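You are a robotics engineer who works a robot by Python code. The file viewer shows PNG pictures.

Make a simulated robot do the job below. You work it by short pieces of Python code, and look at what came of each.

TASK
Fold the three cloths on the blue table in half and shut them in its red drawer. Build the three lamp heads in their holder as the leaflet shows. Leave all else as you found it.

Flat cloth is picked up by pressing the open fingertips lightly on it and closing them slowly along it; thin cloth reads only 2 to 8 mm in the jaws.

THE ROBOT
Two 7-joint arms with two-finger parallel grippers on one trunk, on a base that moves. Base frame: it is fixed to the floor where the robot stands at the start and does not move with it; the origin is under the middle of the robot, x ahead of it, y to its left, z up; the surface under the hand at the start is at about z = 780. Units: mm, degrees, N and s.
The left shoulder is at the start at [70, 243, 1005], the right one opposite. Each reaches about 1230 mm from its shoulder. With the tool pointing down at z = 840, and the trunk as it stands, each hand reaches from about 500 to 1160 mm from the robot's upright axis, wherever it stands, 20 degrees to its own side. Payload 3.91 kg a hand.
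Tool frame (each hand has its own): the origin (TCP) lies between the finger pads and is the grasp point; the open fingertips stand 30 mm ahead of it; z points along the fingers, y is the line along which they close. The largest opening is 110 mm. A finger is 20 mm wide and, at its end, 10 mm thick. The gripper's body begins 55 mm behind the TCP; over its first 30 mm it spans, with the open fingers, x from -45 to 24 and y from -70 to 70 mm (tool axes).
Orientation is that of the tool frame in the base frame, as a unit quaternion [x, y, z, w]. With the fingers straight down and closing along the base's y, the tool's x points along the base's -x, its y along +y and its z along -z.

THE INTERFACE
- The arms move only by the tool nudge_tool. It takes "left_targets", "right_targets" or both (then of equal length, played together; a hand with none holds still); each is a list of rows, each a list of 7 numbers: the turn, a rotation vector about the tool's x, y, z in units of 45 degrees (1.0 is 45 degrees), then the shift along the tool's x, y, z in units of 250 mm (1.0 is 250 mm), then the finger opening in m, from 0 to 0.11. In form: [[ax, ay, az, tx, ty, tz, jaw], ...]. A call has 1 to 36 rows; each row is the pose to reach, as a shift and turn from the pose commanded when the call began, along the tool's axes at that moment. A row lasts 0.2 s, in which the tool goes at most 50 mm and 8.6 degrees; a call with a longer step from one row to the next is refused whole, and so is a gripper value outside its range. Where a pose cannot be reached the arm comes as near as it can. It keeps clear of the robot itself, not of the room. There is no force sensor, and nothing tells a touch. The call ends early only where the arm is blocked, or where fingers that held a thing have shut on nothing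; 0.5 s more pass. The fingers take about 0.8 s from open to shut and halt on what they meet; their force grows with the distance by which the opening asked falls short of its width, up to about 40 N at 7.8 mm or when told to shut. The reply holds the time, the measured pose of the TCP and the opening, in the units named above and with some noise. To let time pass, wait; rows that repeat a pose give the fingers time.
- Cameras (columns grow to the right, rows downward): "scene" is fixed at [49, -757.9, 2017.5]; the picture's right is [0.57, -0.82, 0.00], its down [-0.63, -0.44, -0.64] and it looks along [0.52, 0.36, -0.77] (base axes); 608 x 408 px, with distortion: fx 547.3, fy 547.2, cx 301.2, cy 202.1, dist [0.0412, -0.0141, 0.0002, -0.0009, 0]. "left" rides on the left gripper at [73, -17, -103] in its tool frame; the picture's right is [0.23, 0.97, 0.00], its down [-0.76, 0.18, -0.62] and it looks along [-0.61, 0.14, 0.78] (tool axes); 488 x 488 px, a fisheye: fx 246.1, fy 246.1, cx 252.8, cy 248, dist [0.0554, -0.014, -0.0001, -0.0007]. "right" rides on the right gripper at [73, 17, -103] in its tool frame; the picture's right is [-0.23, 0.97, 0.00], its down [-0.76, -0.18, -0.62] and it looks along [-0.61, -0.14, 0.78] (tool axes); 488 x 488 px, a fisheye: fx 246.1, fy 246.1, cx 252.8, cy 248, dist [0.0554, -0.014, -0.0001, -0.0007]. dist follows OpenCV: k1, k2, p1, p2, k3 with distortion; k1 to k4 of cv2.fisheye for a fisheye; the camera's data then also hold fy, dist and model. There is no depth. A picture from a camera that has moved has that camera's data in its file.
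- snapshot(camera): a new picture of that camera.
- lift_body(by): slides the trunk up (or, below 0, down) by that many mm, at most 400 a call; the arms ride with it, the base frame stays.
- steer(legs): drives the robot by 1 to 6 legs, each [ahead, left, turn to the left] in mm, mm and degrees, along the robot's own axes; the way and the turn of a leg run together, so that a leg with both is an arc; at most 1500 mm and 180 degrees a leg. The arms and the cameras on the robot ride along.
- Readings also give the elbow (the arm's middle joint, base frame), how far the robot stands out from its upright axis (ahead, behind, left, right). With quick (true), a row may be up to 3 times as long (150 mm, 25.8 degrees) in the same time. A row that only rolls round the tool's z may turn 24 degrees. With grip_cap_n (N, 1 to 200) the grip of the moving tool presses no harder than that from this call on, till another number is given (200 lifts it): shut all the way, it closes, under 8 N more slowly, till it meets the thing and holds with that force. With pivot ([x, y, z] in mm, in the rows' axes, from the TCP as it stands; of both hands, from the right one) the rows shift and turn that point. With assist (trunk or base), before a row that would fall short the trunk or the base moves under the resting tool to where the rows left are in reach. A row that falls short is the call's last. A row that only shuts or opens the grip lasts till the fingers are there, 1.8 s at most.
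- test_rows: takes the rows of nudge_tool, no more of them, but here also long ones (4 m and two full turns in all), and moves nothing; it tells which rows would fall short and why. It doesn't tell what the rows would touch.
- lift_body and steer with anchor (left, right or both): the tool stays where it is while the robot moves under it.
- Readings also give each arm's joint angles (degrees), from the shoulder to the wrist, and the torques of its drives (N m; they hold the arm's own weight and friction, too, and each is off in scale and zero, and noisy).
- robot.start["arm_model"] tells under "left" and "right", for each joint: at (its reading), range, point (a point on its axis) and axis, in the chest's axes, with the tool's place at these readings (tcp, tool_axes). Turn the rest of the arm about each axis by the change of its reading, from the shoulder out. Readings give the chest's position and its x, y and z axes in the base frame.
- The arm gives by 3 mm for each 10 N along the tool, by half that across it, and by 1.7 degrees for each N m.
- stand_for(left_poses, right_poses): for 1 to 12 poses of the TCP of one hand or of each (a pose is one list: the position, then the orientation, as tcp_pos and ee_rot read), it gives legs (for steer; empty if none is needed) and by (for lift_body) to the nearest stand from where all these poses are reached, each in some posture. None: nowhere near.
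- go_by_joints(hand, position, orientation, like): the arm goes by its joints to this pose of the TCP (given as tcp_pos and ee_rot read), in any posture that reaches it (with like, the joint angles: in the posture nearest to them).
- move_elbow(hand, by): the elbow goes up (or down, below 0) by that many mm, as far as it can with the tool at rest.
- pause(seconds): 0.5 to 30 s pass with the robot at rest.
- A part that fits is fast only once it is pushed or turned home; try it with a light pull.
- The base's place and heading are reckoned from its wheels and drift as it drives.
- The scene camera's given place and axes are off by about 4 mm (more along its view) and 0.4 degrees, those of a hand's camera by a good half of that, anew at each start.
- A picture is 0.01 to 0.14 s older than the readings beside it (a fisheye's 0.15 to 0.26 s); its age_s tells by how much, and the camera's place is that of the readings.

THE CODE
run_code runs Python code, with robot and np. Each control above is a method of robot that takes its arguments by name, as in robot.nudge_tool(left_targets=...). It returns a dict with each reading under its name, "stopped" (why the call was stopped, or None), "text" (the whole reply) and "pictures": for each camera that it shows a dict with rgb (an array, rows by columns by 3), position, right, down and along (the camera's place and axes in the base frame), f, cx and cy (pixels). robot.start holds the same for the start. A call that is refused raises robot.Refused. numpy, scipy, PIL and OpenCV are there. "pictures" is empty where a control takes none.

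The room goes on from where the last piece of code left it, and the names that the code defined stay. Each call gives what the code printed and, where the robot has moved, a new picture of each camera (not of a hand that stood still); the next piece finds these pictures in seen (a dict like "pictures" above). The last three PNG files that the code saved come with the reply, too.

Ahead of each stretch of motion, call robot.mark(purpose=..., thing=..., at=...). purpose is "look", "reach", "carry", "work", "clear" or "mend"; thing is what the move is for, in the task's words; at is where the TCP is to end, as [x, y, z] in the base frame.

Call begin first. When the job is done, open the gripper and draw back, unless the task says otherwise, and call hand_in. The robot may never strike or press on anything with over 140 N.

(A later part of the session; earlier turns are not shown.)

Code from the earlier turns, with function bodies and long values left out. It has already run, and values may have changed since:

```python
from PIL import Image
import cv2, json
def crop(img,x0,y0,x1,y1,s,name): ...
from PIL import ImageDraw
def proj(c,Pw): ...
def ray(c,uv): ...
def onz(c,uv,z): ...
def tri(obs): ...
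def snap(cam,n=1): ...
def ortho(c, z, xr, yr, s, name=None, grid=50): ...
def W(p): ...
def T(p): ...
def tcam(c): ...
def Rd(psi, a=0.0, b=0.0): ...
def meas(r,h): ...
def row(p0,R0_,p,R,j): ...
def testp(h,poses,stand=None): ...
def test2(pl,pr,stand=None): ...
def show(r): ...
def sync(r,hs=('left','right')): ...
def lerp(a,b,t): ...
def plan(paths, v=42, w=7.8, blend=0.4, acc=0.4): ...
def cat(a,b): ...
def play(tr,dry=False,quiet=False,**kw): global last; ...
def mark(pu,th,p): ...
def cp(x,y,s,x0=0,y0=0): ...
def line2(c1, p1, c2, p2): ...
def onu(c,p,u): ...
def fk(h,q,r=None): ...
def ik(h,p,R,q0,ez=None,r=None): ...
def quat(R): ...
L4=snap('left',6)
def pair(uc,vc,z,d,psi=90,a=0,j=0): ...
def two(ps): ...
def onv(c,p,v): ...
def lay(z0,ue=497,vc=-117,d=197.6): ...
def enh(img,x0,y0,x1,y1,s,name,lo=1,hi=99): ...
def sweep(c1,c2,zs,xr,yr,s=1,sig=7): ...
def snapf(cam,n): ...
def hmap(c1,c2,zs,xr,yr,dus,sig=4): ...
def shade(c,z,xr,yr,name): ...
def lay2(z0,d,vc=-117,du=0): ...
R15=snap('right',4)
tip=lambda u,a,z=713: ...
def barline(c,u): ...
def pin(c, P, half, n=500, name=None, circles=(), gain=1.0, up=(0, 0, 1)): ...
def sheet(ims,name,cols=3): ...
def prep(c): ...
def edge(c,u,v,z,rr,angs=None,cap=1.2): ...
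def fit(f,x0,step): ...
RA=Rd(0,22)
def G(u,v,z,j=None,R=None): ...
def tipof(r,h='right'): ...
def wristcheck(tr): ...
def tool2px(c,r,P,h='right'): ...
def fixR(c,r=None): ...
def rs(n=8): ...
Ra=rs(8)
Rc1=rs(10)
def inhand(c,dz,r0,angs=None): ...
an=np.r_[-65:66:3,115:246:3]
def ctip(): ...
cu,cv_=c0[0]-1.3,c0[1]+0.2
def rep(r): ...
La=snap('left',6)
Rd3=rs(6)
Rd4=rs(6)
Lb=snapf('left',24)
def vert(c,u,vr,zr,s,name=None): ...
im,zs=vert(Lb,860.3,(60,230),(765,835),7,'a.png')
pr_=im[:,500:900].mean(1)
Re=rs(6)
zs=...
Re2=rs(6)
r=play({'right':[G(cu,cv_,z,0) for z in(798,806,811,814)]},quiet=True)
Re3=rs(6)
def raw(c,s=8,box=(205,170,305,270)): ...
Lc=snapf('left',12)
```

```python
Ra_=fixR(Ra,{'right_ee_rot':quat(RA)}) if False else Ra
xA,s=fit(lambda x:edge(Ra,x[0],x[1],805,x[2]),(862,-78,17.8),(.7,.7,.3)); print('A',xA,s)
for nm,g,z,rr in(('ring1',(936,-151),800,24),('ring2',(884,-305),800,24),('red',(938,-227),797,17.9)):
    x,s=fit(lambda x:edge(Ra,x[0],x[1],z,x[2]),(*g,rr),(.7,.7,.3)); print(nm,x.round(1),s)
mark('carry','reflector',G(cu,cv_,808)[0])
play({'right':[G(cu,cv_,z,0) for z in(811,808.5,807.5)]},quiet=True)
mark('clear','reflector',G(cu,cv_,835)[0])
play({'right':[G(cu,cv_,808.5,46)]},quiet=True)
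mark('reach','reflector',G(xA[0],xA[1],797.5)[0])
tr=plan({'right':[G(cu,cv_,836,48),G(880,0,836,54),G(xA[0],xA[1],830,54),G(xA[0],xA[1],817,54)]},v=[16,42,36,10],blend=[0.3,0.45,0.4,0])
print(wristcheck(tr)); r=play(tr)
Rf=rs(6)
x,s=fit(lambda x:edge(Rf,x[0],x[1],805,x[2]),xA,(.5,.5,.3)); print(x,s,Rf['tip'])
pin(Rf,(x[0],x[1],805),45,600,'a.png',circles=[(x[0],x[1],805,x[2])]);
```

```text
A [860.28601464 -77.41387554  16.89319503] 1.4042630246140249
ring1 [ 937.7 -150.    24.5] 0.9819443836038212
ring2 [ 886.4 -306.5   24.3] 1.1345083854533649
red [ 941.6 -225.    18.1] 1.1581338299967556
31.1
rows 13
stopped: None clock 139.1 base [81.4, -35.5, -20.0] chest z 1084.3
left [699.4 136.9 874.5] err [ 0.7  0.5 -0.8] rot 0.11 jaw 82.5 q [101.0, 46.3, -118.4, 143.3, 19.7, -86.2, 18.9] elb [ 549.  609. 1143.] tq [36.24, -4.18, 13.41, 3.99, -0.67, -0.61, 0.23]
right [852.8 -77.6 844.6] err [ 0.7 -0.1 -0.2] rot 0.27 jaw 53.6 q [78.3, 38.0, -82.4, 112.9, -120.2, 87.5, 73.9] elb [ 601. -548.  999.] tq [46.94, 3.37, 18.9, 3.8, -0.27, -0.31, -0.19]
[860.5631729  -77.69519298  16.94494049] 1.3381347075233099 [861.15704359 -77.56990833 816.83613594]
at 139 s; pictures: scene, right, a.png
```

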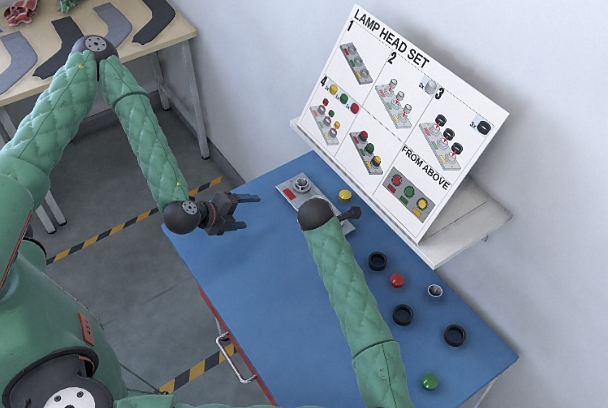

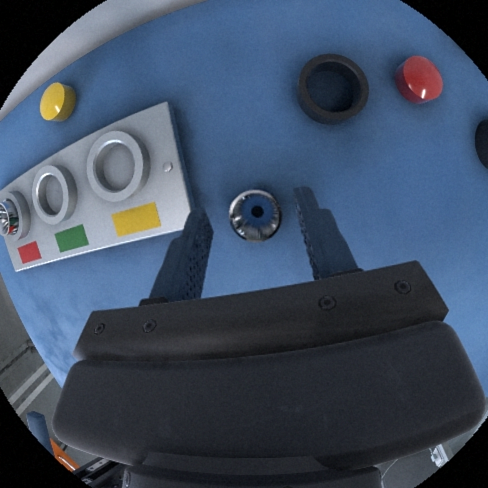

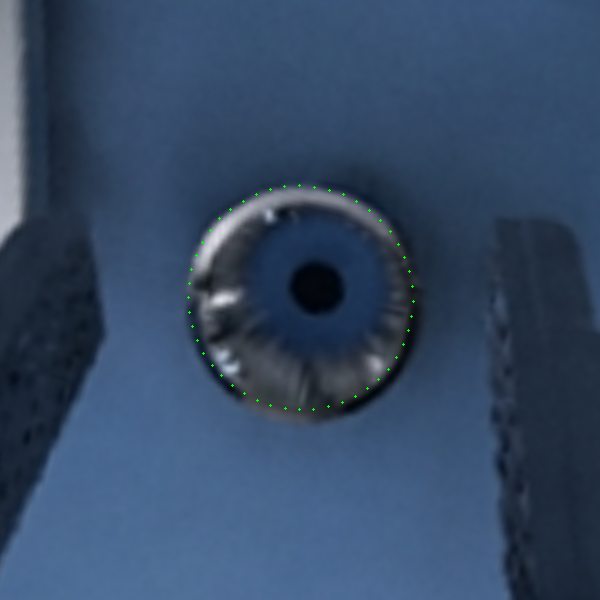

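```python
def fitrefl(c,g,z):
    best=None
    for du in(-1,0,1):
        for dv in(-1,0,1):
            x,s=fit(lambda x:edge(c,x[0],x[1],z,17.88,an)+edge(c,x[0],x[1],z,15.4,np.r_[-60:61:3]),(g[0]+du,g[1]+dv),(.3,.3))
            if best is None or s>best[1]: best=(x,s)
    return best[0]
xA=fitrefl(Rf,(860,-78.2),805); print(xA)
play(plan({'right':[G(xA[0],xA[1],798.3,47)]},v=9),quiet=True)
r=play({'right':[G(xA[0],xA[1],798.3,0)]},quiet=True,grip_cap_n=20); rep(r)
Rg=rs(6); t=Rg['tip']; ih=fitrefl(Rg,t[:2]-[1,0],805)-t[:2]; print('in hand',ih); gz=t[2]
SK={'red':np.array([921.1,177.3]),'green':np.array([920.9,97.6]),'yellow':np.array([920.6,17.8])}
tg=SK['green']-ih-[1.2,-0.2]
mark('carry','reflector',G(*tg,809)[0])
tr=plan({'right':[G(xA[0],xA[1],832),G(tg[0]-4,tg[1]-12,832),G(*tg,825)]},v=[18,36,5],blend=[0.3,0.35,0]); print(wristcheck(tr))
r=play(tr,quiet=True); rep(r)
Rh=rs(6); t=Rh['tip']; ih2=fitrefl(Rh,t[:2]+ih,t[2]+805-gz)-t[:2]; print('part at',t[:2]+ih2)
for nm in('yellow',):
    x,s=fit(lambda x:edge(Rh,x[0],x[1],803.3,x[2]),(*SK[nm],26.9),(.5,.5,.3)); print(nm,x)
x,s=fit(lambda x:edge(Rh,x[0],x[1],803.3,26.9,np.r_[-50:51:3,130:231:3]),SK['green'],(.5,.5)); print('green',x)
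La=snap('left',6)
sheet([pin(Rh,(*SK['green'],804),40,600,circles=[(*SK['green'],803.3,26.9)]),pin(La,(*SK['green'],812),45,600)],'a.png',2)
```

```text
[859.5986362  -78.06715925]
tip [861.  -78.3 798.2] err [ 1.4 -0.3 -0.1] jaw 35.0 tq [48.05, 3.8, 21.49, 4.22, -0.03, -0.48, -0.42]
in hand [-1.25406384 -0.13002403]
33.2
tip [922.4  97.3 824.7] err [ 1.4 -0.6 -0.3] jaw 35.0 tq [54.18, 1.25, 21.13, 4.79, -0.24, -0.65, -0.45]
part at [921.1497635   97.17711818]
yellow [920.2864156   17.05138555  26.96745994]
green [920.80361303  97.33924181]
at 145 s; pictures: scene, right, a.png
```

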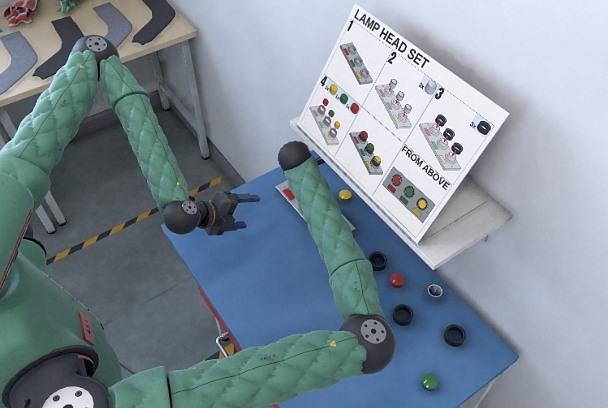

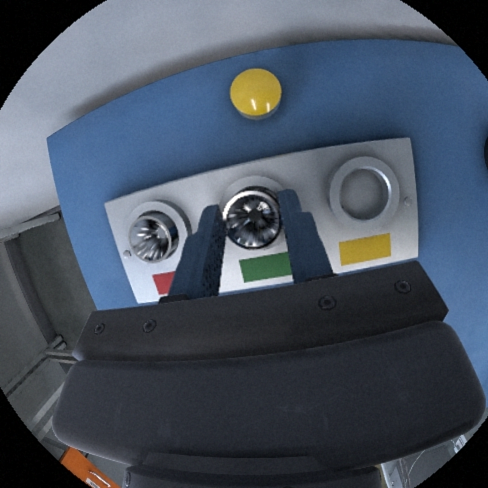

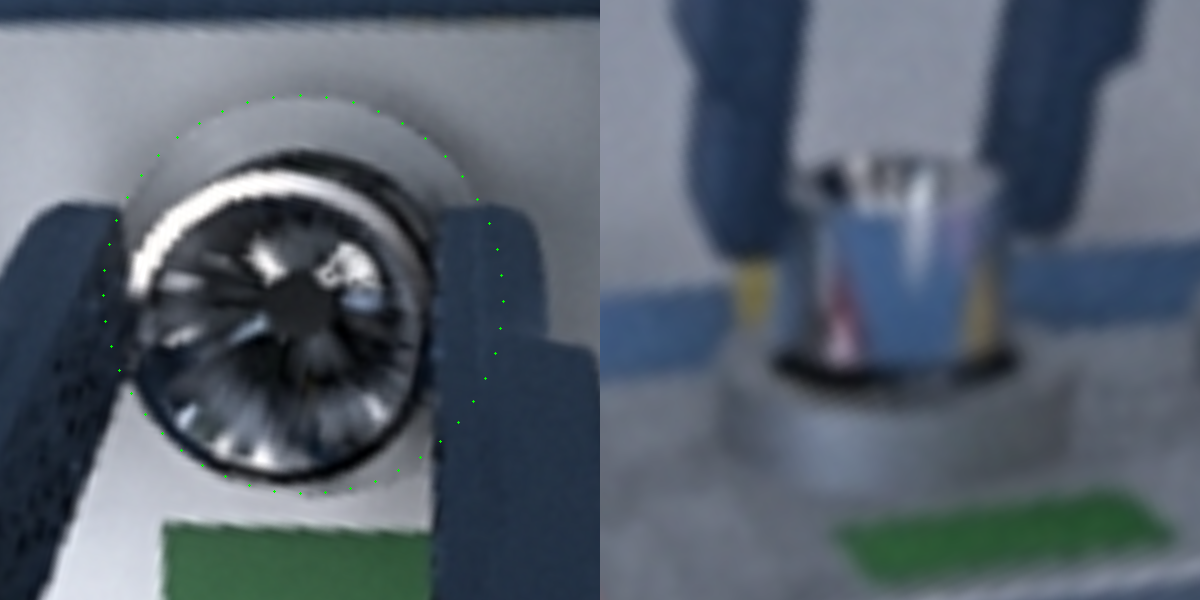

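```python
tg=tg+[-0.3,0.2]
mark('work','reflector',G(*tg,810)[0])
r=play({'right':[G(*tg,z,0) for z in(823,820,817,814,811,808,805.5)]},quiet=True); rep(r)
assert abs(tipof(r)[2]-809.8)<1.0
mark('clear','reflector',G(*tg,835)[0])
play({'right':[G(*tg,809.3,0),G(*tg,809.8,46)]},quiet=True)
xC=np.array([995,-308.])
mark('reach','reflector',G(*xC,798)[0])
tr=plan({'right':[G(*tg,836,48),G(960,-200,834,54),G(xC[0]-1.3,xC[1],830,56),G(xC[0]-1.3,xC[1],818,56)]},v=[16,42,36,8],blend=[0.3,0.45,0.4,0])
print(wristcheck(tr)); play(tr,dry=True); r=play(tr)
Ri=rs(6)
x,s=fit(lambda x:edge(Ri,x[0],x[1],805,17.88),xC,(1.5,1.5)); xC=fitrefl(Ri,x,805); print(xC,Ri['tip'])
pin(Ri,(*xC,805),45,600,'a.png',circles=[(*xC,805,17.88)]);
```

```text
tip [922.   97.6 809.8] err [ 1.3 -0.5  4.3] jaw 35.0 tq [46.65, -0.51, 14.37, 2.67, 0.14, -0.35, -0.15]
26.3
rows 17 every row is in reach
rows 17
stopped: None clock 152.0 base [81.4, -35.5, -20.0] chest z 1084.5
left [699.4 135.8 874.6] err [ 0.7 -0.6 -0.7] rot 0.11 jaw 82.5 q [100.9, 46.3, -118.4, 143.3, 19.7, -86.2, 18.9] elb [ 549.  609. 1143.] tq [36.32, -3.8, 13.51, 3.43, -0.75, -0.59, 0.3]
right [ 986.  -308.   845.2] err [ 0.5 -0.  -0.6] rot 0.2 jaw 55.1 q [77.7, 50.2, -78.8, 96.2, -113.9, 76.7, 46.7] elb [ 528. -636. 1013.] tq [48.64, 6.28, 21.47, 4.13, -0.28, -0.52, -0.21]
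[ 993.86583178 -305.90660055] [ 994.29712746 -307.965431    817.40683674]
at 152 s; pictures: scene, right, a.png
```

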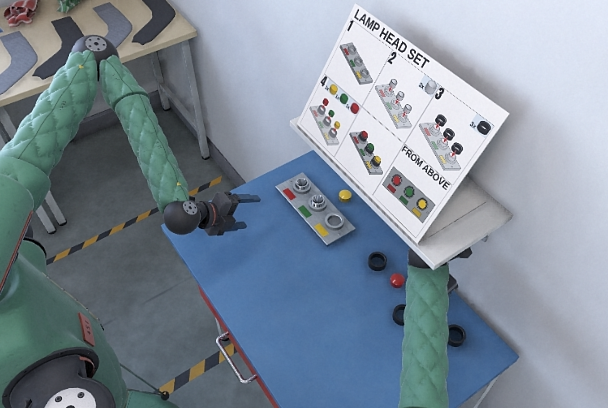

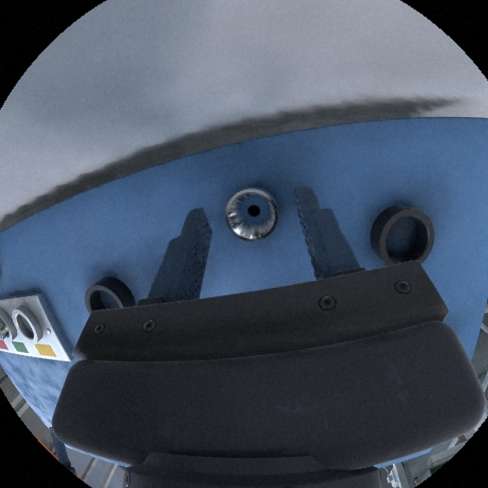

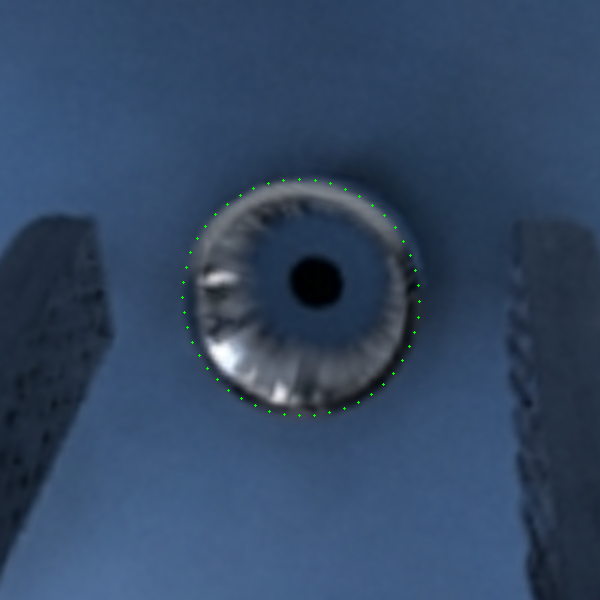

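```python
x3,s=fit(lambda x:edge(Ri,x[0],x[1],800,x[2]),(949,-421,24.3),(1,1,.3)); print('ring3',x3)
play(plan({'right':[G(xC[0]-0.5,xC[1],808,50),G(xC[0]-0.5,xC[1],798.5,47)]},v=9),quiet=True)
r=play({'right':[G(xC[0]-0.5,xC[1],798.5,0)]},quiet=True); rep(r)
Rg=rs(6); t=Rg['tip']; ih=fitrefl(Rg,t[:2]-[.5,0],805)-t[:2]; print('in hand',ih); gz=t[2]
SK['green']=np.array([920.8,97.4]); SK['yellow']=np.array([920.4,17.5])
tg=SK['yellow']-ih-[1.2,-0.4]
mark('carry','reflector',G(*tg,809)[0])
tr=plan({'right':[G(xC[0]-0.5,xC[1],832),G(tg[0]+2,tg[1]-12,832),G(*tg,825)]},v=[18,40,5],blend=[0.15,0.15,0]); print(wristcheck(tr))
r=play(tr,quiet=True); rep(r)
Rh=rs(6); t=Rh['tip']; ih2=fitrefl(Rh,t[:2]+ih,t[2]+805-gz)-t[:2]; print('part at',t[:2]+ih2)
x,s=fit(lambda x:edge(Rh,x[0],x[1],803.3,26.9,np.r_[-50:51:3,130:231:3]),SK['yellow'],(.5,.5)); print('socket',x)
La=snap('left',6)
sheet([pin(Rh,(*SK['yellow'],804),40,600,circles=[(*SK['yellow'],803.3,26.9)]),pin(La,(*SK['yellow'],812),45,600)],'a.png',2)
```

```text
ring3 [ 957.43630861 -415.63323837   20.32527569]
tip [ 994.3 -305.7  798.5] err [0.9 0.2 0. ] jaw 35.0 tq [49.65, 7.18, 20.83, 4.42, -0.24, -0.47, -0.35]
in hand [-0.37751766 -0.14512562]
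26.1
tip [921.   17.2 824.4] err [ 1.4 -0.8 -0.6] jaw 34.6 tq [53.13, 0.34, 20.61, 3.98, -0.19, -0.57, -0.2]
part at [920.54275759  16.91091356]
socket [920.69928362  16.12090984]
at 158 s; pictures: scene, right, a.png
```

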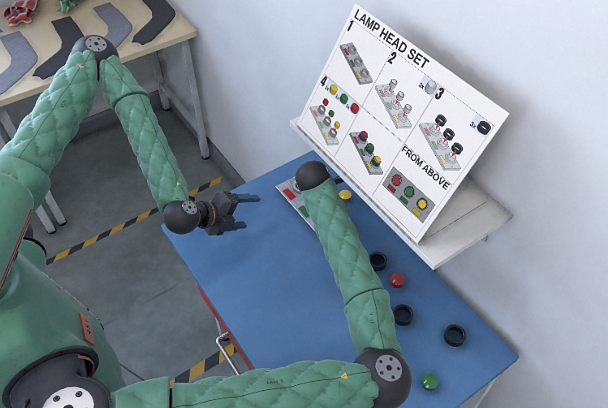

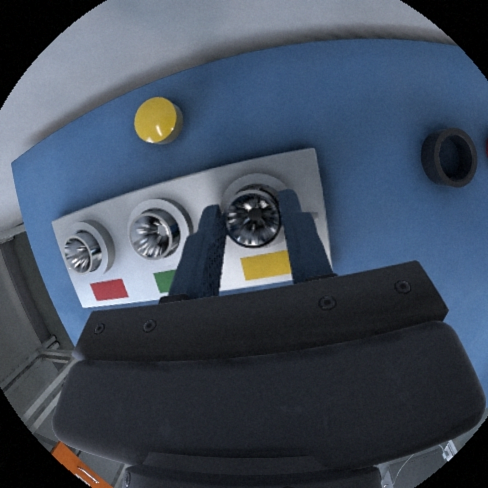

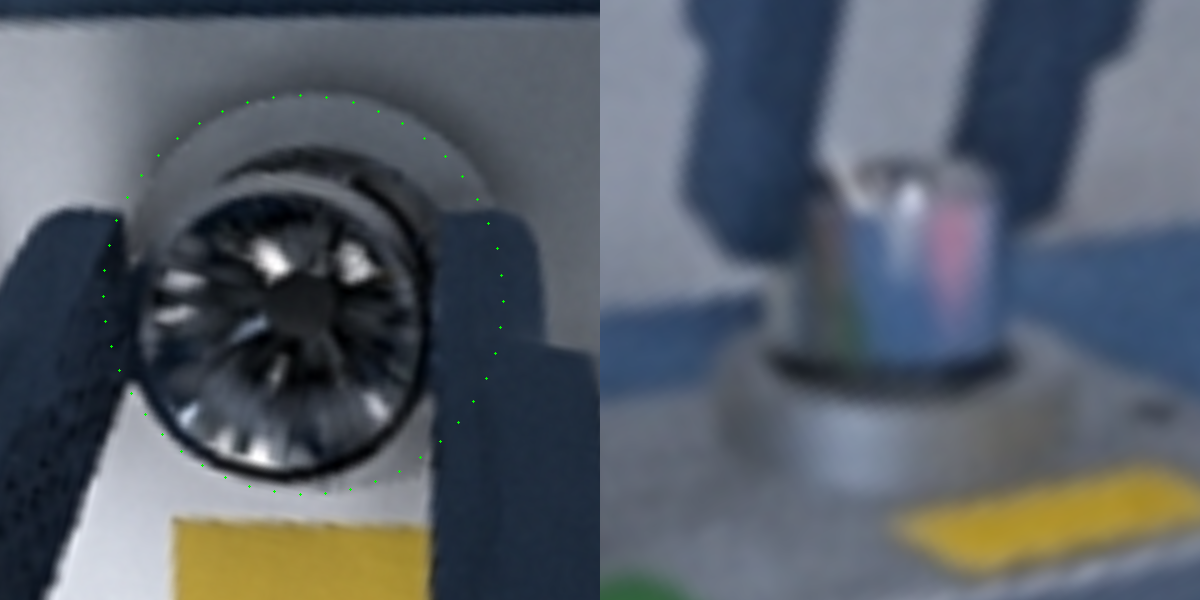

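```python
tg=tg+[0,-0.3]
mark('work','reflector',G(*tg,810)[0])
r=play({'right':[G(*tg,z,0) for z in(823,820,817,814,811,808,805.5)]},quiet=True); rep(r); print(tipof(r)[:2]+ih2)
assert abs(tipof(r)[2]-810.1)<1.0
SK['yellow']=tipof(r)[:2]+ih2
mark('clear','reflector',G(*tg,835)[0])
play({'right':[G(*tg,809.6,0),G(*tg,810,46)]},quiet=True)
xr=np.array([937.5,-150.3])
mark('reach','black ring',G(*xr,790)[0])
tr=plan({'right':[G(*tg,836,50),G(xr[0]-1,xr[1],830,64),G(xr[0]-1,xr[1],812,64)]},v=[16,38,8],blend=[0.3,0.35,0])
print(wristcheck(tr)); r=play(tr,quiet=True); rep(r)
Rj=rs(10)
x,s=fit(lambda x:edge(Rj,x[0],x[1],800,x[2],np.r_[90:290:3]),(*xr,24.3),(.7,.7,.3)); print(x)
pin(Rj,(*xr,800),35,800,'a.png',gain=2,circles=[(x[0],x[1],800,x[2]),(x[0],x[1],780,18.2)]);
```

```text
tip [921.   17.2 810.4] err [ 1.4 -0.5  4.9] jaw 35.0 tq [44.86, 2.02, 14.99, 3.72, 0.63, -0.13, -0.04]
[920.57149762  16.91917419]
30.6
tip [ 937.1 -150.3  812. ] err [0.6 0.  0. ] jaw 62.7 tq [50.58, 4.5, 21.33, 2.8, -0.44, -0.35, -0.13]
[ 936.71355863 -148.65724844   24.41898027]
at 164 s; pictures: scene, right, a.png
```

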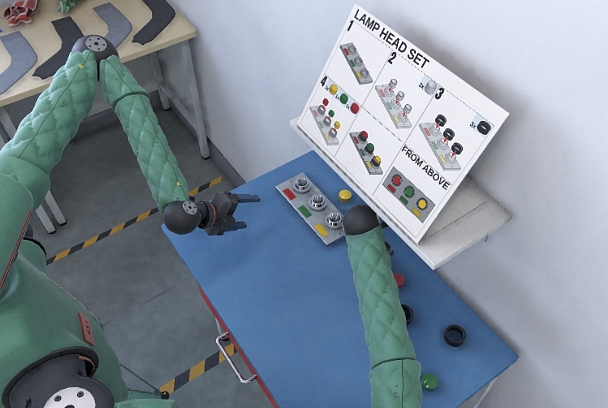

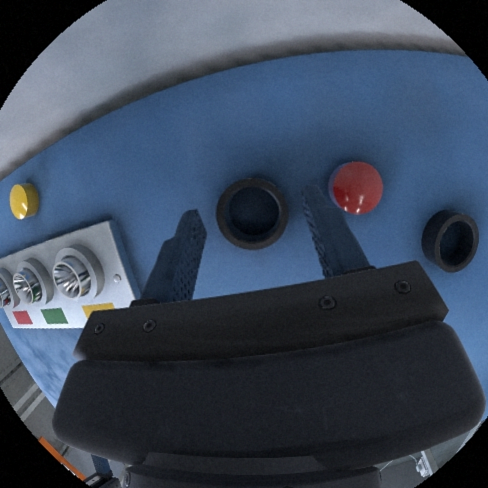

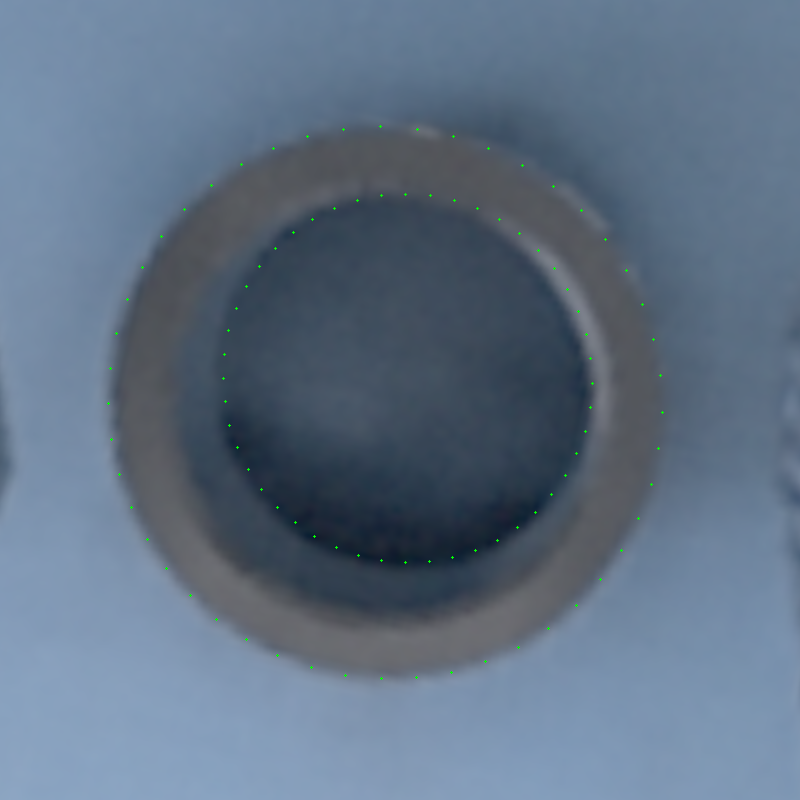

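```python
def fitring(c,g,z):
    a=np.r_[-60:61:3,120:241:3]; best=None
    for du in(-.8,0,.8):
        for dv in(-.8,0,.8):
            x,s=fit(lambda x:edge(c,x[0],x[1],z,24.42,a),(g[0]+du,g[1]+dv),(.3,.3))
            if best is None or s>best[1]: best=(x,s)
    return best[0]
def pickring(xr):
    play(plan({'right':[G(xr[0]-0.6,xr[1],802,62),G(xr[0]-0.6,xr[1],790,60)]},v=10),quiet=True)
    r=play({'right':[G(xr[0]-0.6,xr[1],790,0)]},quiet=True,grip_cap_n=35); rep(r)
    c=rs(8); t=c['tip']; ih=fitring(c,t[:2]-[.2,0],800)-t[:2]; print('in hand',ih); return ih,t[2]
def hoverring(xr,nm,ih,gz,dv=-12):
    tg=SK[nm]-ih-[1.4,-0.5]
    mark('carry','black ring',G(*tg,814)[0])
    tr=plan({'right':[G(xr[0]-0.6,xr[1],838),G(tg[0],tg[1]+dv,838),G(*tg,831)]},v=[20,40,5],blend=[0.15,0.12,0]); print(wristcheck(tr))
    r=play(tr,quiet=True); rep(r)
    c=rs(8); t=c['tip']; ih2=fitring(c,t[:2]+ih,t[2]+800-gz)-t[:2]; print('ring at',t[:2]+ih2,'socket',SK[nm])
    l=snap('left',6)
    sheet([pin(c,(*SK[nm],816.5),35,600,gain=1.5,circles=[(*SK[nm],816.5,15.4),(*(t[:2]+ih2),t[2]+800-gz,24.42)]),pin(l,(*SK[nm],818),45,600,gain=1.3)],'a.png',2)
    return tg,ih2,c
xr=x[:2].copy(); ih,gz=pickring(xr)
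tg,ih2,Rk=hoverring(xr,'red',ih,gz)
```

```text
tip [ 937.2 -148.7  790.1] err [ 1.1 -0.   0.1] jaw 47.9 tq [48.87, 6.02, 20.68, 4.63, -0.29, -0.37, -0.03]
in hand [ 0.35592934 -0.01082355]
23.2
tip [920.7 177.5 830.7] err [ 1.4 -0.3 -0.3] jaw 47.9 tq [56.37, -0.07, 21.39, 5.69, -0.26, -0.47, -0.18]
ring at [921.35319971 177.39826836] socket [921.1 177.3]
at 171 s; pictures: scene, right, a.png
```

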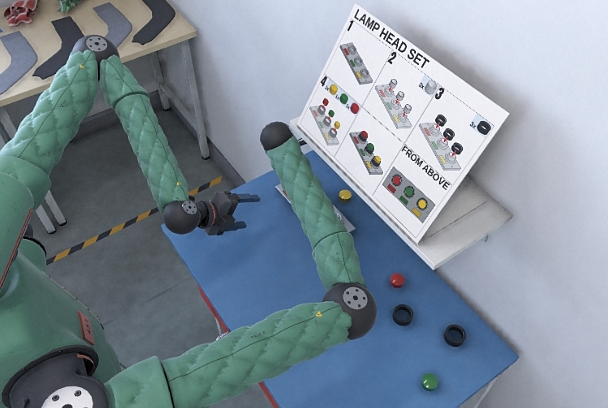

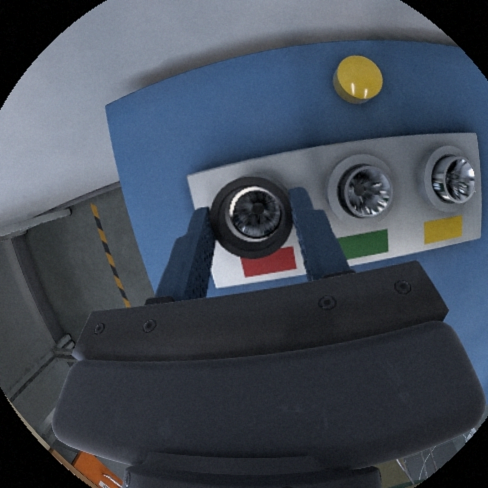

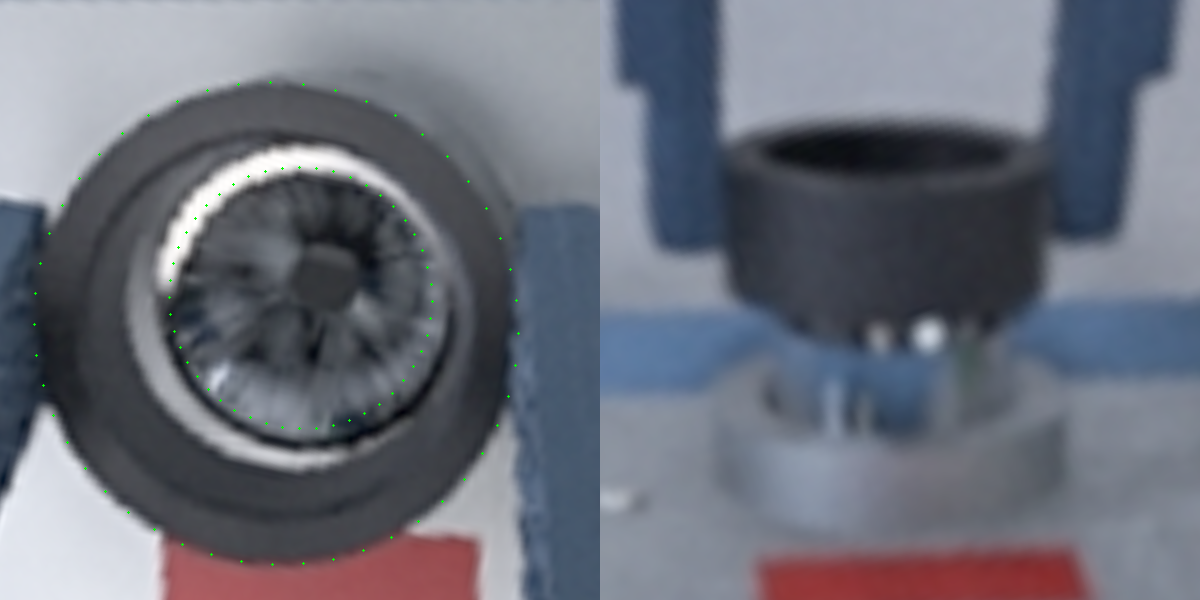

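```python
tg=tg+[-0.2,-0.4]
mark('work','black ring',G(*tg,814)[0])
r=play({'right':[G(*tg,z,0) for z in(829,826.5,824,821,818,815,812.5,811)]},quiet=True); rep(r)
c=rs(6); t=c['tip']; x,s=fit(lambda x:edge(c,x[0],x[1],x[2],24.42,np.r_[-60:61:3,120:241:3]),(*(t[:2]+ih2),t[2]+10),(.3,.3,.5)); print(x-t)
sheet([pin(c,(*SK['red'],816.5),35,600,gain=1.5),pin(snap('left',6),(*SK['red'],818),45,600,gain=1.3)],'a.png',2)
```

```text
tip [920.2 177.3 813.4] err [ 1.  -0.1  2.4] jaw 47.9 tq [50.19, 0.56, 14.97, 2.75, 0.08, -0.18, -0.2]
[ 0.65283448 -0.04414727  9.65400933]
at 173 s; pictures: scene, right, a.png
```

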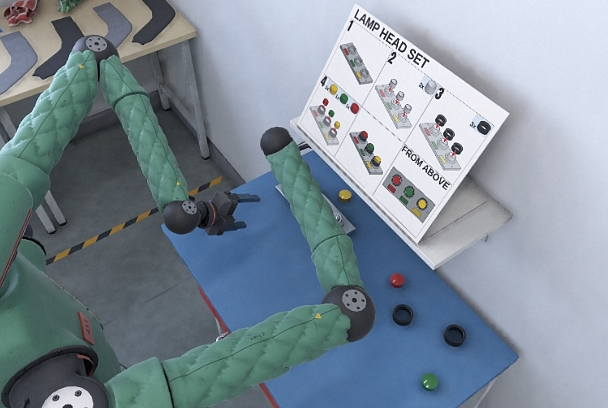

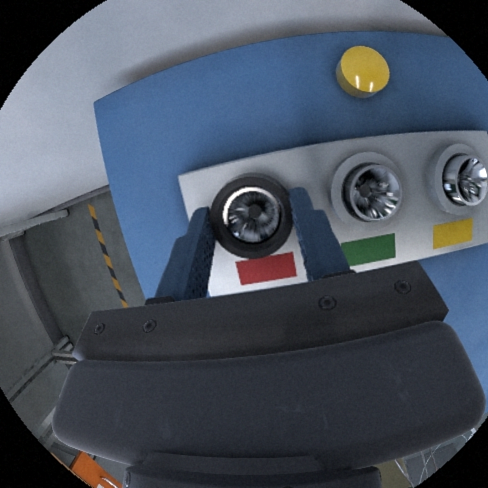

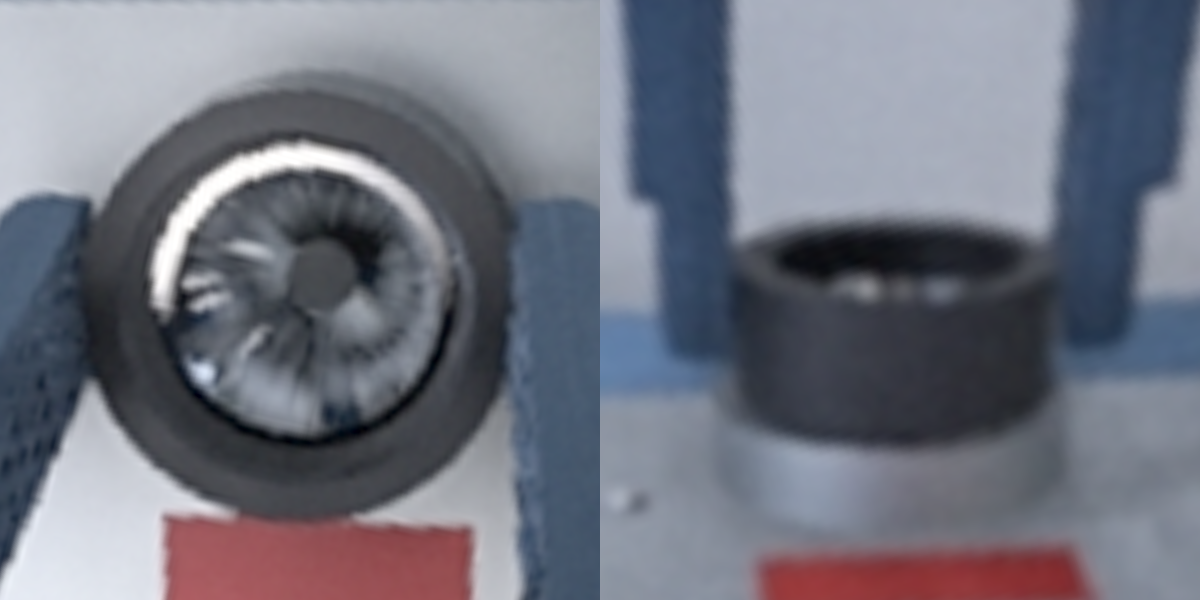

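```python
r=play({'right':[G(*tg,z,0) for z in(807,803,801)]},quiet=True); rep(r)
c1=rs(6)
r=play({'right':[G(*tg,z,0) for z in(808,814,818,818.5)]},quiet=True); rep(r)
c2=rs(6)
for q in(c,c1,c2):
    t=q['tip']; x,s=fit(lambda x:edge(q,x[0],x[1],x[2],24.42,np.r_[-60:61:3,120:241:3]),(*(t[:2]+ih2),t[2]+10),(.3,.3,.5))
    print('ring',(x-t).round(2))
sheet([raw(q,5,(200,165,305,270)) for q in(c,c1,c2)],'a.png',3)
pin(snap('left',6),(*SK['red'],818),45,600,'b.png',gain=1.3);
```

```text
tip [920.3 177.2 812.7] err [ 1.2 -0.2 11.7] jaw 47.9 tq [33.93, 1.27, 5.18, 1.82, 1.8, -0.07, -0.28]
tip [920.5 177.2 818.2] err [ 1.3 -0.2 -0.3] jaw 47.9 tq [55.86, -0.94, 19.87, 3.88, -0.46, -0.31, -0.05]
ring [ 0.65 -0.04  9.65]
ring [0.43 0.1  9.54]
ring [ 0.54  0.04 10.35]
at 175 s; pictures: scene, right, a.png, b.png
```

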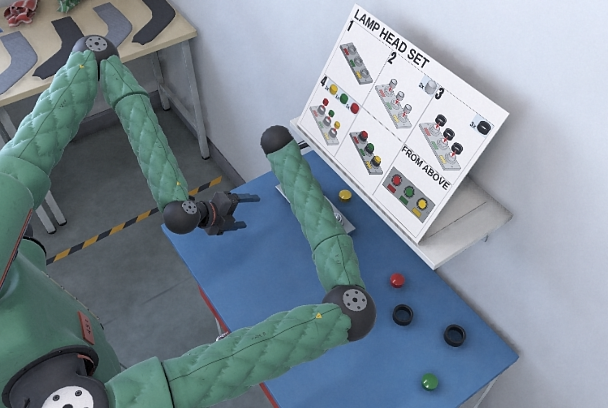

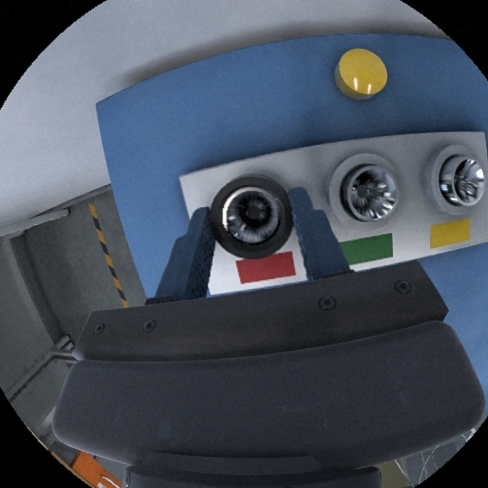

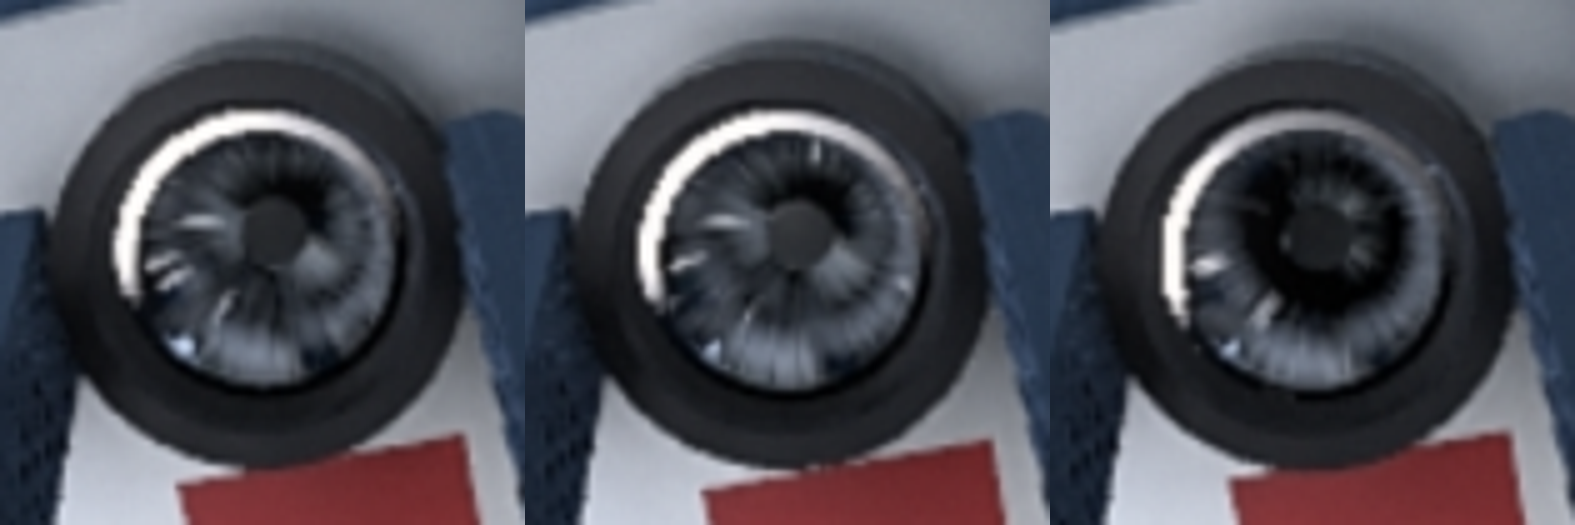

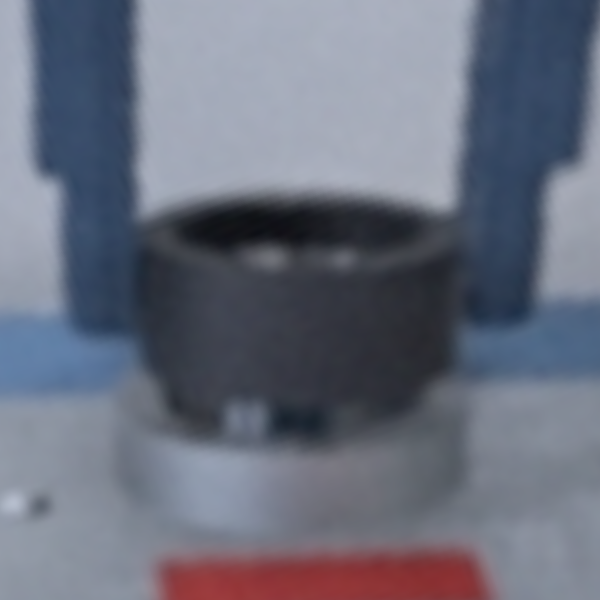

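```python
mark('work','black ring',G(*tg,813)[0])
r=play({'right':[G(*tg,z,0) for z in(816,812,807)]},quiet=True); rep(r)
def leave(tg,zc,j,nxt,zh,jn,thing,zn,ztop=838):
    mark('clear',thing,G(*tg,ztop)[0])
    play({'right':[G(*tg,zc-0.7,0),G(*tg,zc,j)]},quiet=True)
    mark('reach',nxt[2],G(nxt[0],nxt[1],zn)[0])
    tr=plan({'right':[G(*tg,ztop,j),G(nxt[0]-0.6,nxt[1],ztop-4,jn),G(nxt[0]-0.6,nxt[1],zh,jn)]},v=[14,42,8],blend=[0.25,0.15,0])
    print('wrist',wristcheck(tr)); r=play(tr,quiet=True); rep(r); return rs(10)
xr=np.array([886,-305.5])
Rj=leave(tg,812.8,59,(*xr,'black ring'),812,64,'black ring',790,840)
x,s=fit(lambda x:edge(Rj,x[0],x[1],800,24.42,np.r_[90:290:3]),xr,(1,1)); xr=fitring(Rj,x,800); print(x,xr)
pin(Rj,(*xr,800),35,500,'a.png',gain=2,circles=[(*xr,800,24.42)]);
pin(snap('left',6),(*SK['red'],818),45,600,'b.png',gain=1.3);
```

```text
tip [920.5 177.1 812.5] err [ 1.3 -0.3  5.5] jaw 47.9 tq [46.33, 0.22, 12.33, 2.06, 0.64, 0.52, -0.08]
wrist 26.5
tip [ 886.  -306.   811.9] err [ 0.6 -0.5 -0.1] jaw 64.6 tq [40.88, 6.74, 20.0, 4.07, -0.4, -0.34, 0.0]
[ 887.20841397 -306.05938688] [ 887.15742506 -306.07735356]
at 182 s; pictures: scene, right, a.png, b.png
```

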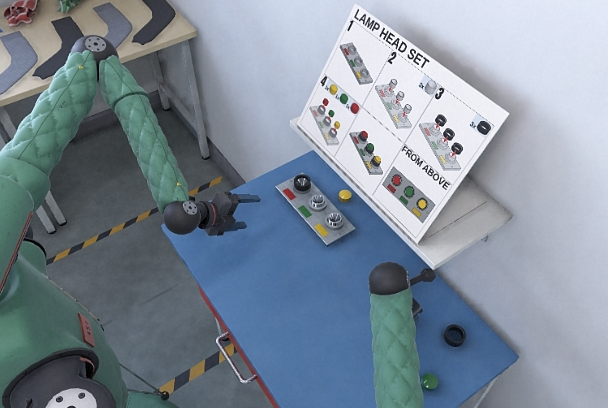

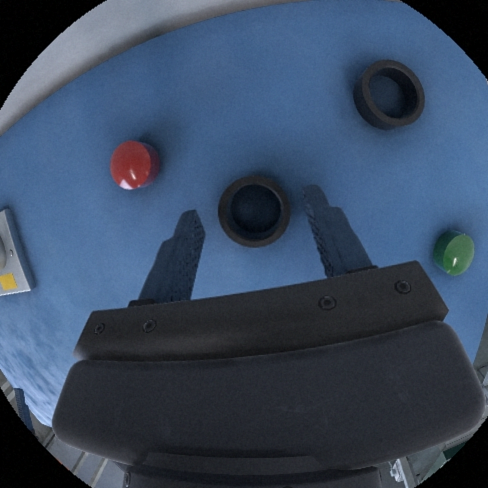

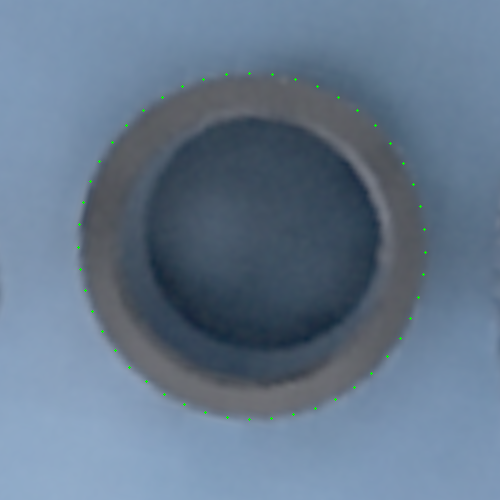

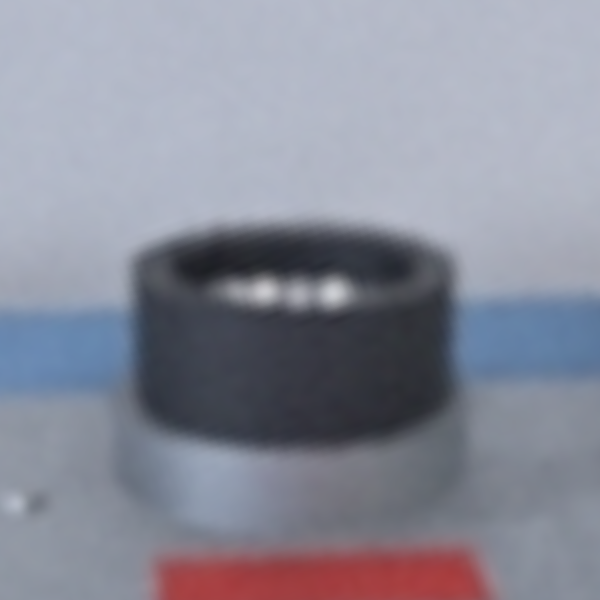

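```python
x3,s=fit(lambda x:edge(Rj,x[0],x[1],800,24.42),(951,-420),(1.5,1.5)); print('ring3',x3)
xg,s=fit(lambda x:edge(Rj,x[0],x[1],797,17.9),(826,-470),(1.5,1.5)); print('green',xg)
xrl,s=fit(lambda x:edge(Rj,x[0],x[1],797,17.9),(941,-225),(1.5,1.5)); print('red',xrl)
sheet([pin(Rj,(*x3,800),35,400,gain=2,circles=[(*x3,800,24.42)]),pin(Rj,(*xg,797),35,400,circles=[(*xg,797,17.9),(*xg,780,17.9)]),pin(Rj,(*xrl,797),35,400,circles=[(*xrl,797,17.9),(*xrl,780,17.9)])],'b.png')
SK['red']=np.array([921.0,177.2])
ih,gz=pickring(xr)
tg,ih2,Rk=hoverring(xr,'green',ih,gz)
```

```text
ring3 [ 953.06403633 -417.83614494]
green [ 824.56980851 -466.13153116]
red [ 941.6129362  -223.45737101]
tip [ 887.3 -306.5  789.5] err [ 0.8 -0.4 -0.5] jaw 47.9 tq [42.33, 7.75, 21.43, 5.36, -0.27, -0.54, -0.17]
in hand [-0.20373927 -0.13585965]
25.9
tip [921.2  97.3 831.2] err [ 1.6 -0.7  0.2] jaw 47.9 tq [52.85, 1.0, 20.12, 4.33, -0.4, -0.2, -0.22]
ring at [921.10126676  97.13778116] socket [920.8  97.4]
at 190 s; pictures: scene, right, b.png, a.png
```

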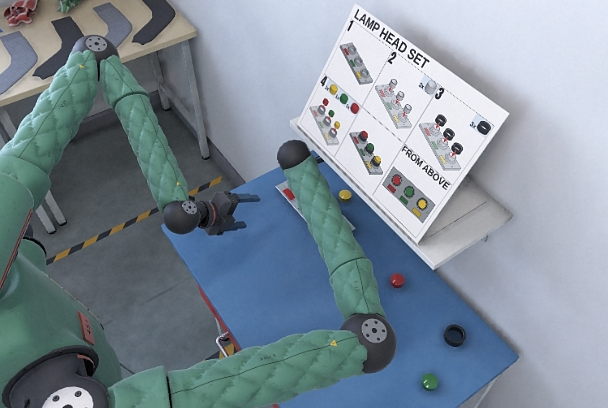

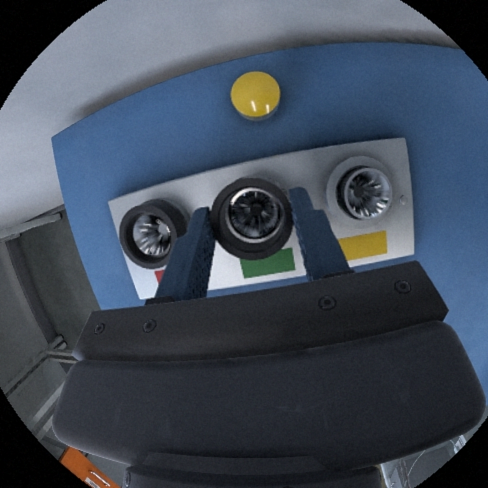

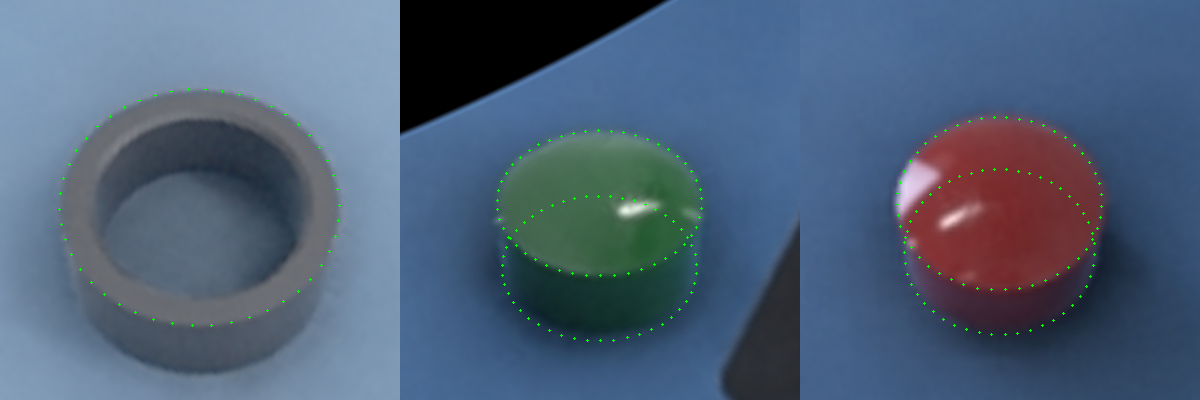

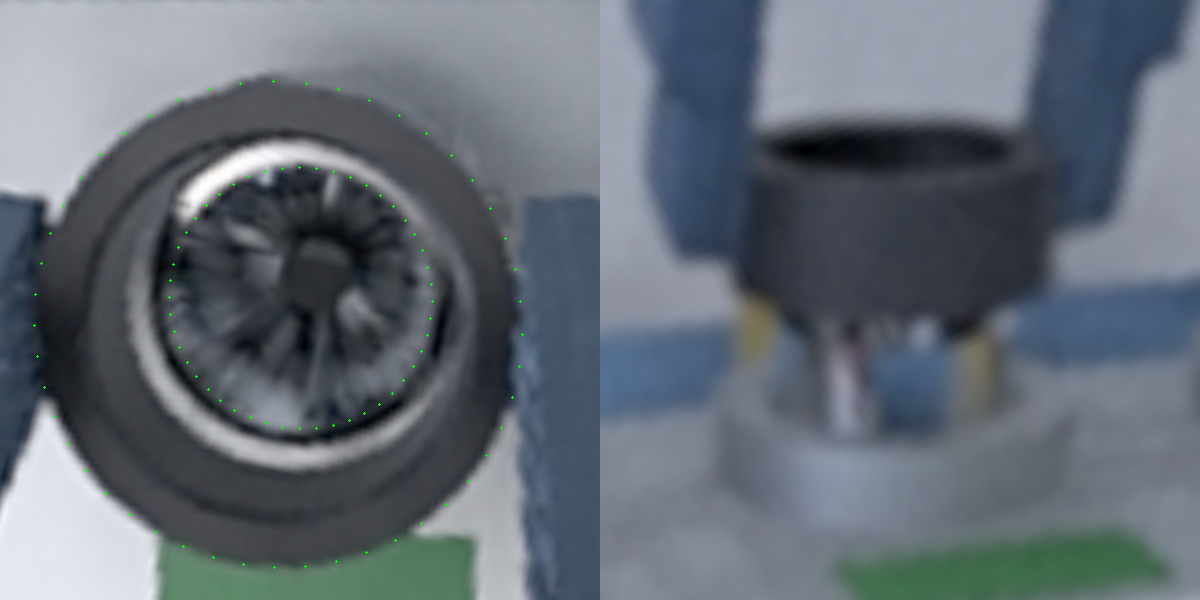

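```python
def pressring(tg,nm,ih2):
    mark('work','black ring',G(*tg,813)[0])
    r=play({'right':[G(*tg,z,0) for z in(829,826.5,824,821,818,815,812.5,810.5)]},quiet=True); rep(r)
    assert tipof(r)[2]<816
    c0=rs(6)
    r=play({'right':[G(*tg,z,0) for z in(807,803,800.5)]},quiet=True); rep(r); zs=tipof(r)
    c1=rs(6); l1=snap('left',6)
    r=play({'right':[G(*tg,z,0) for z in(808,814,817.5,818)]},quiet=True); rep(r)
    c2=rs(6); l2=snap('left',6)
    sheet([raw(q,5,(200,165,305,270)) for q in(c0,c1,c2)],'a.png',3)
    sheet([pin(l,(*SK[nm],818),45,600,gain=1.3) for l in(l1,l2)],'b.png',2)
    return zs
tg=tg+[-0.2,0.1]
zs=pressring(tg,'green',ih2); print(zs[:2]+ih2)
```

```text
tip [921.1  97.8 813.6] err [ 1.7 -0.3  3.1] jaw 47.9 tq [49.22, 0.23, 17.91, 5.1, 0.8, -0.25, -0.34]
tip [921.2  97.9 813.2] err [ 1.8 -0.2 12.7] jaw 47.5 tq [32.88, 2.05, 4.03, 2.33, 1.83, 0.04, -0.2]
tip [921.2  97.5 818. ] err [ 1.8 -0.7 -0. ] jaw 47.5 tq [56.24, 0.89, 21.67, 3.34, -0.06, -0.44, -0.18]
[921.11804346  97.7289004 ]
at 194 s; pictures: scene, right, a.png, b.png
```

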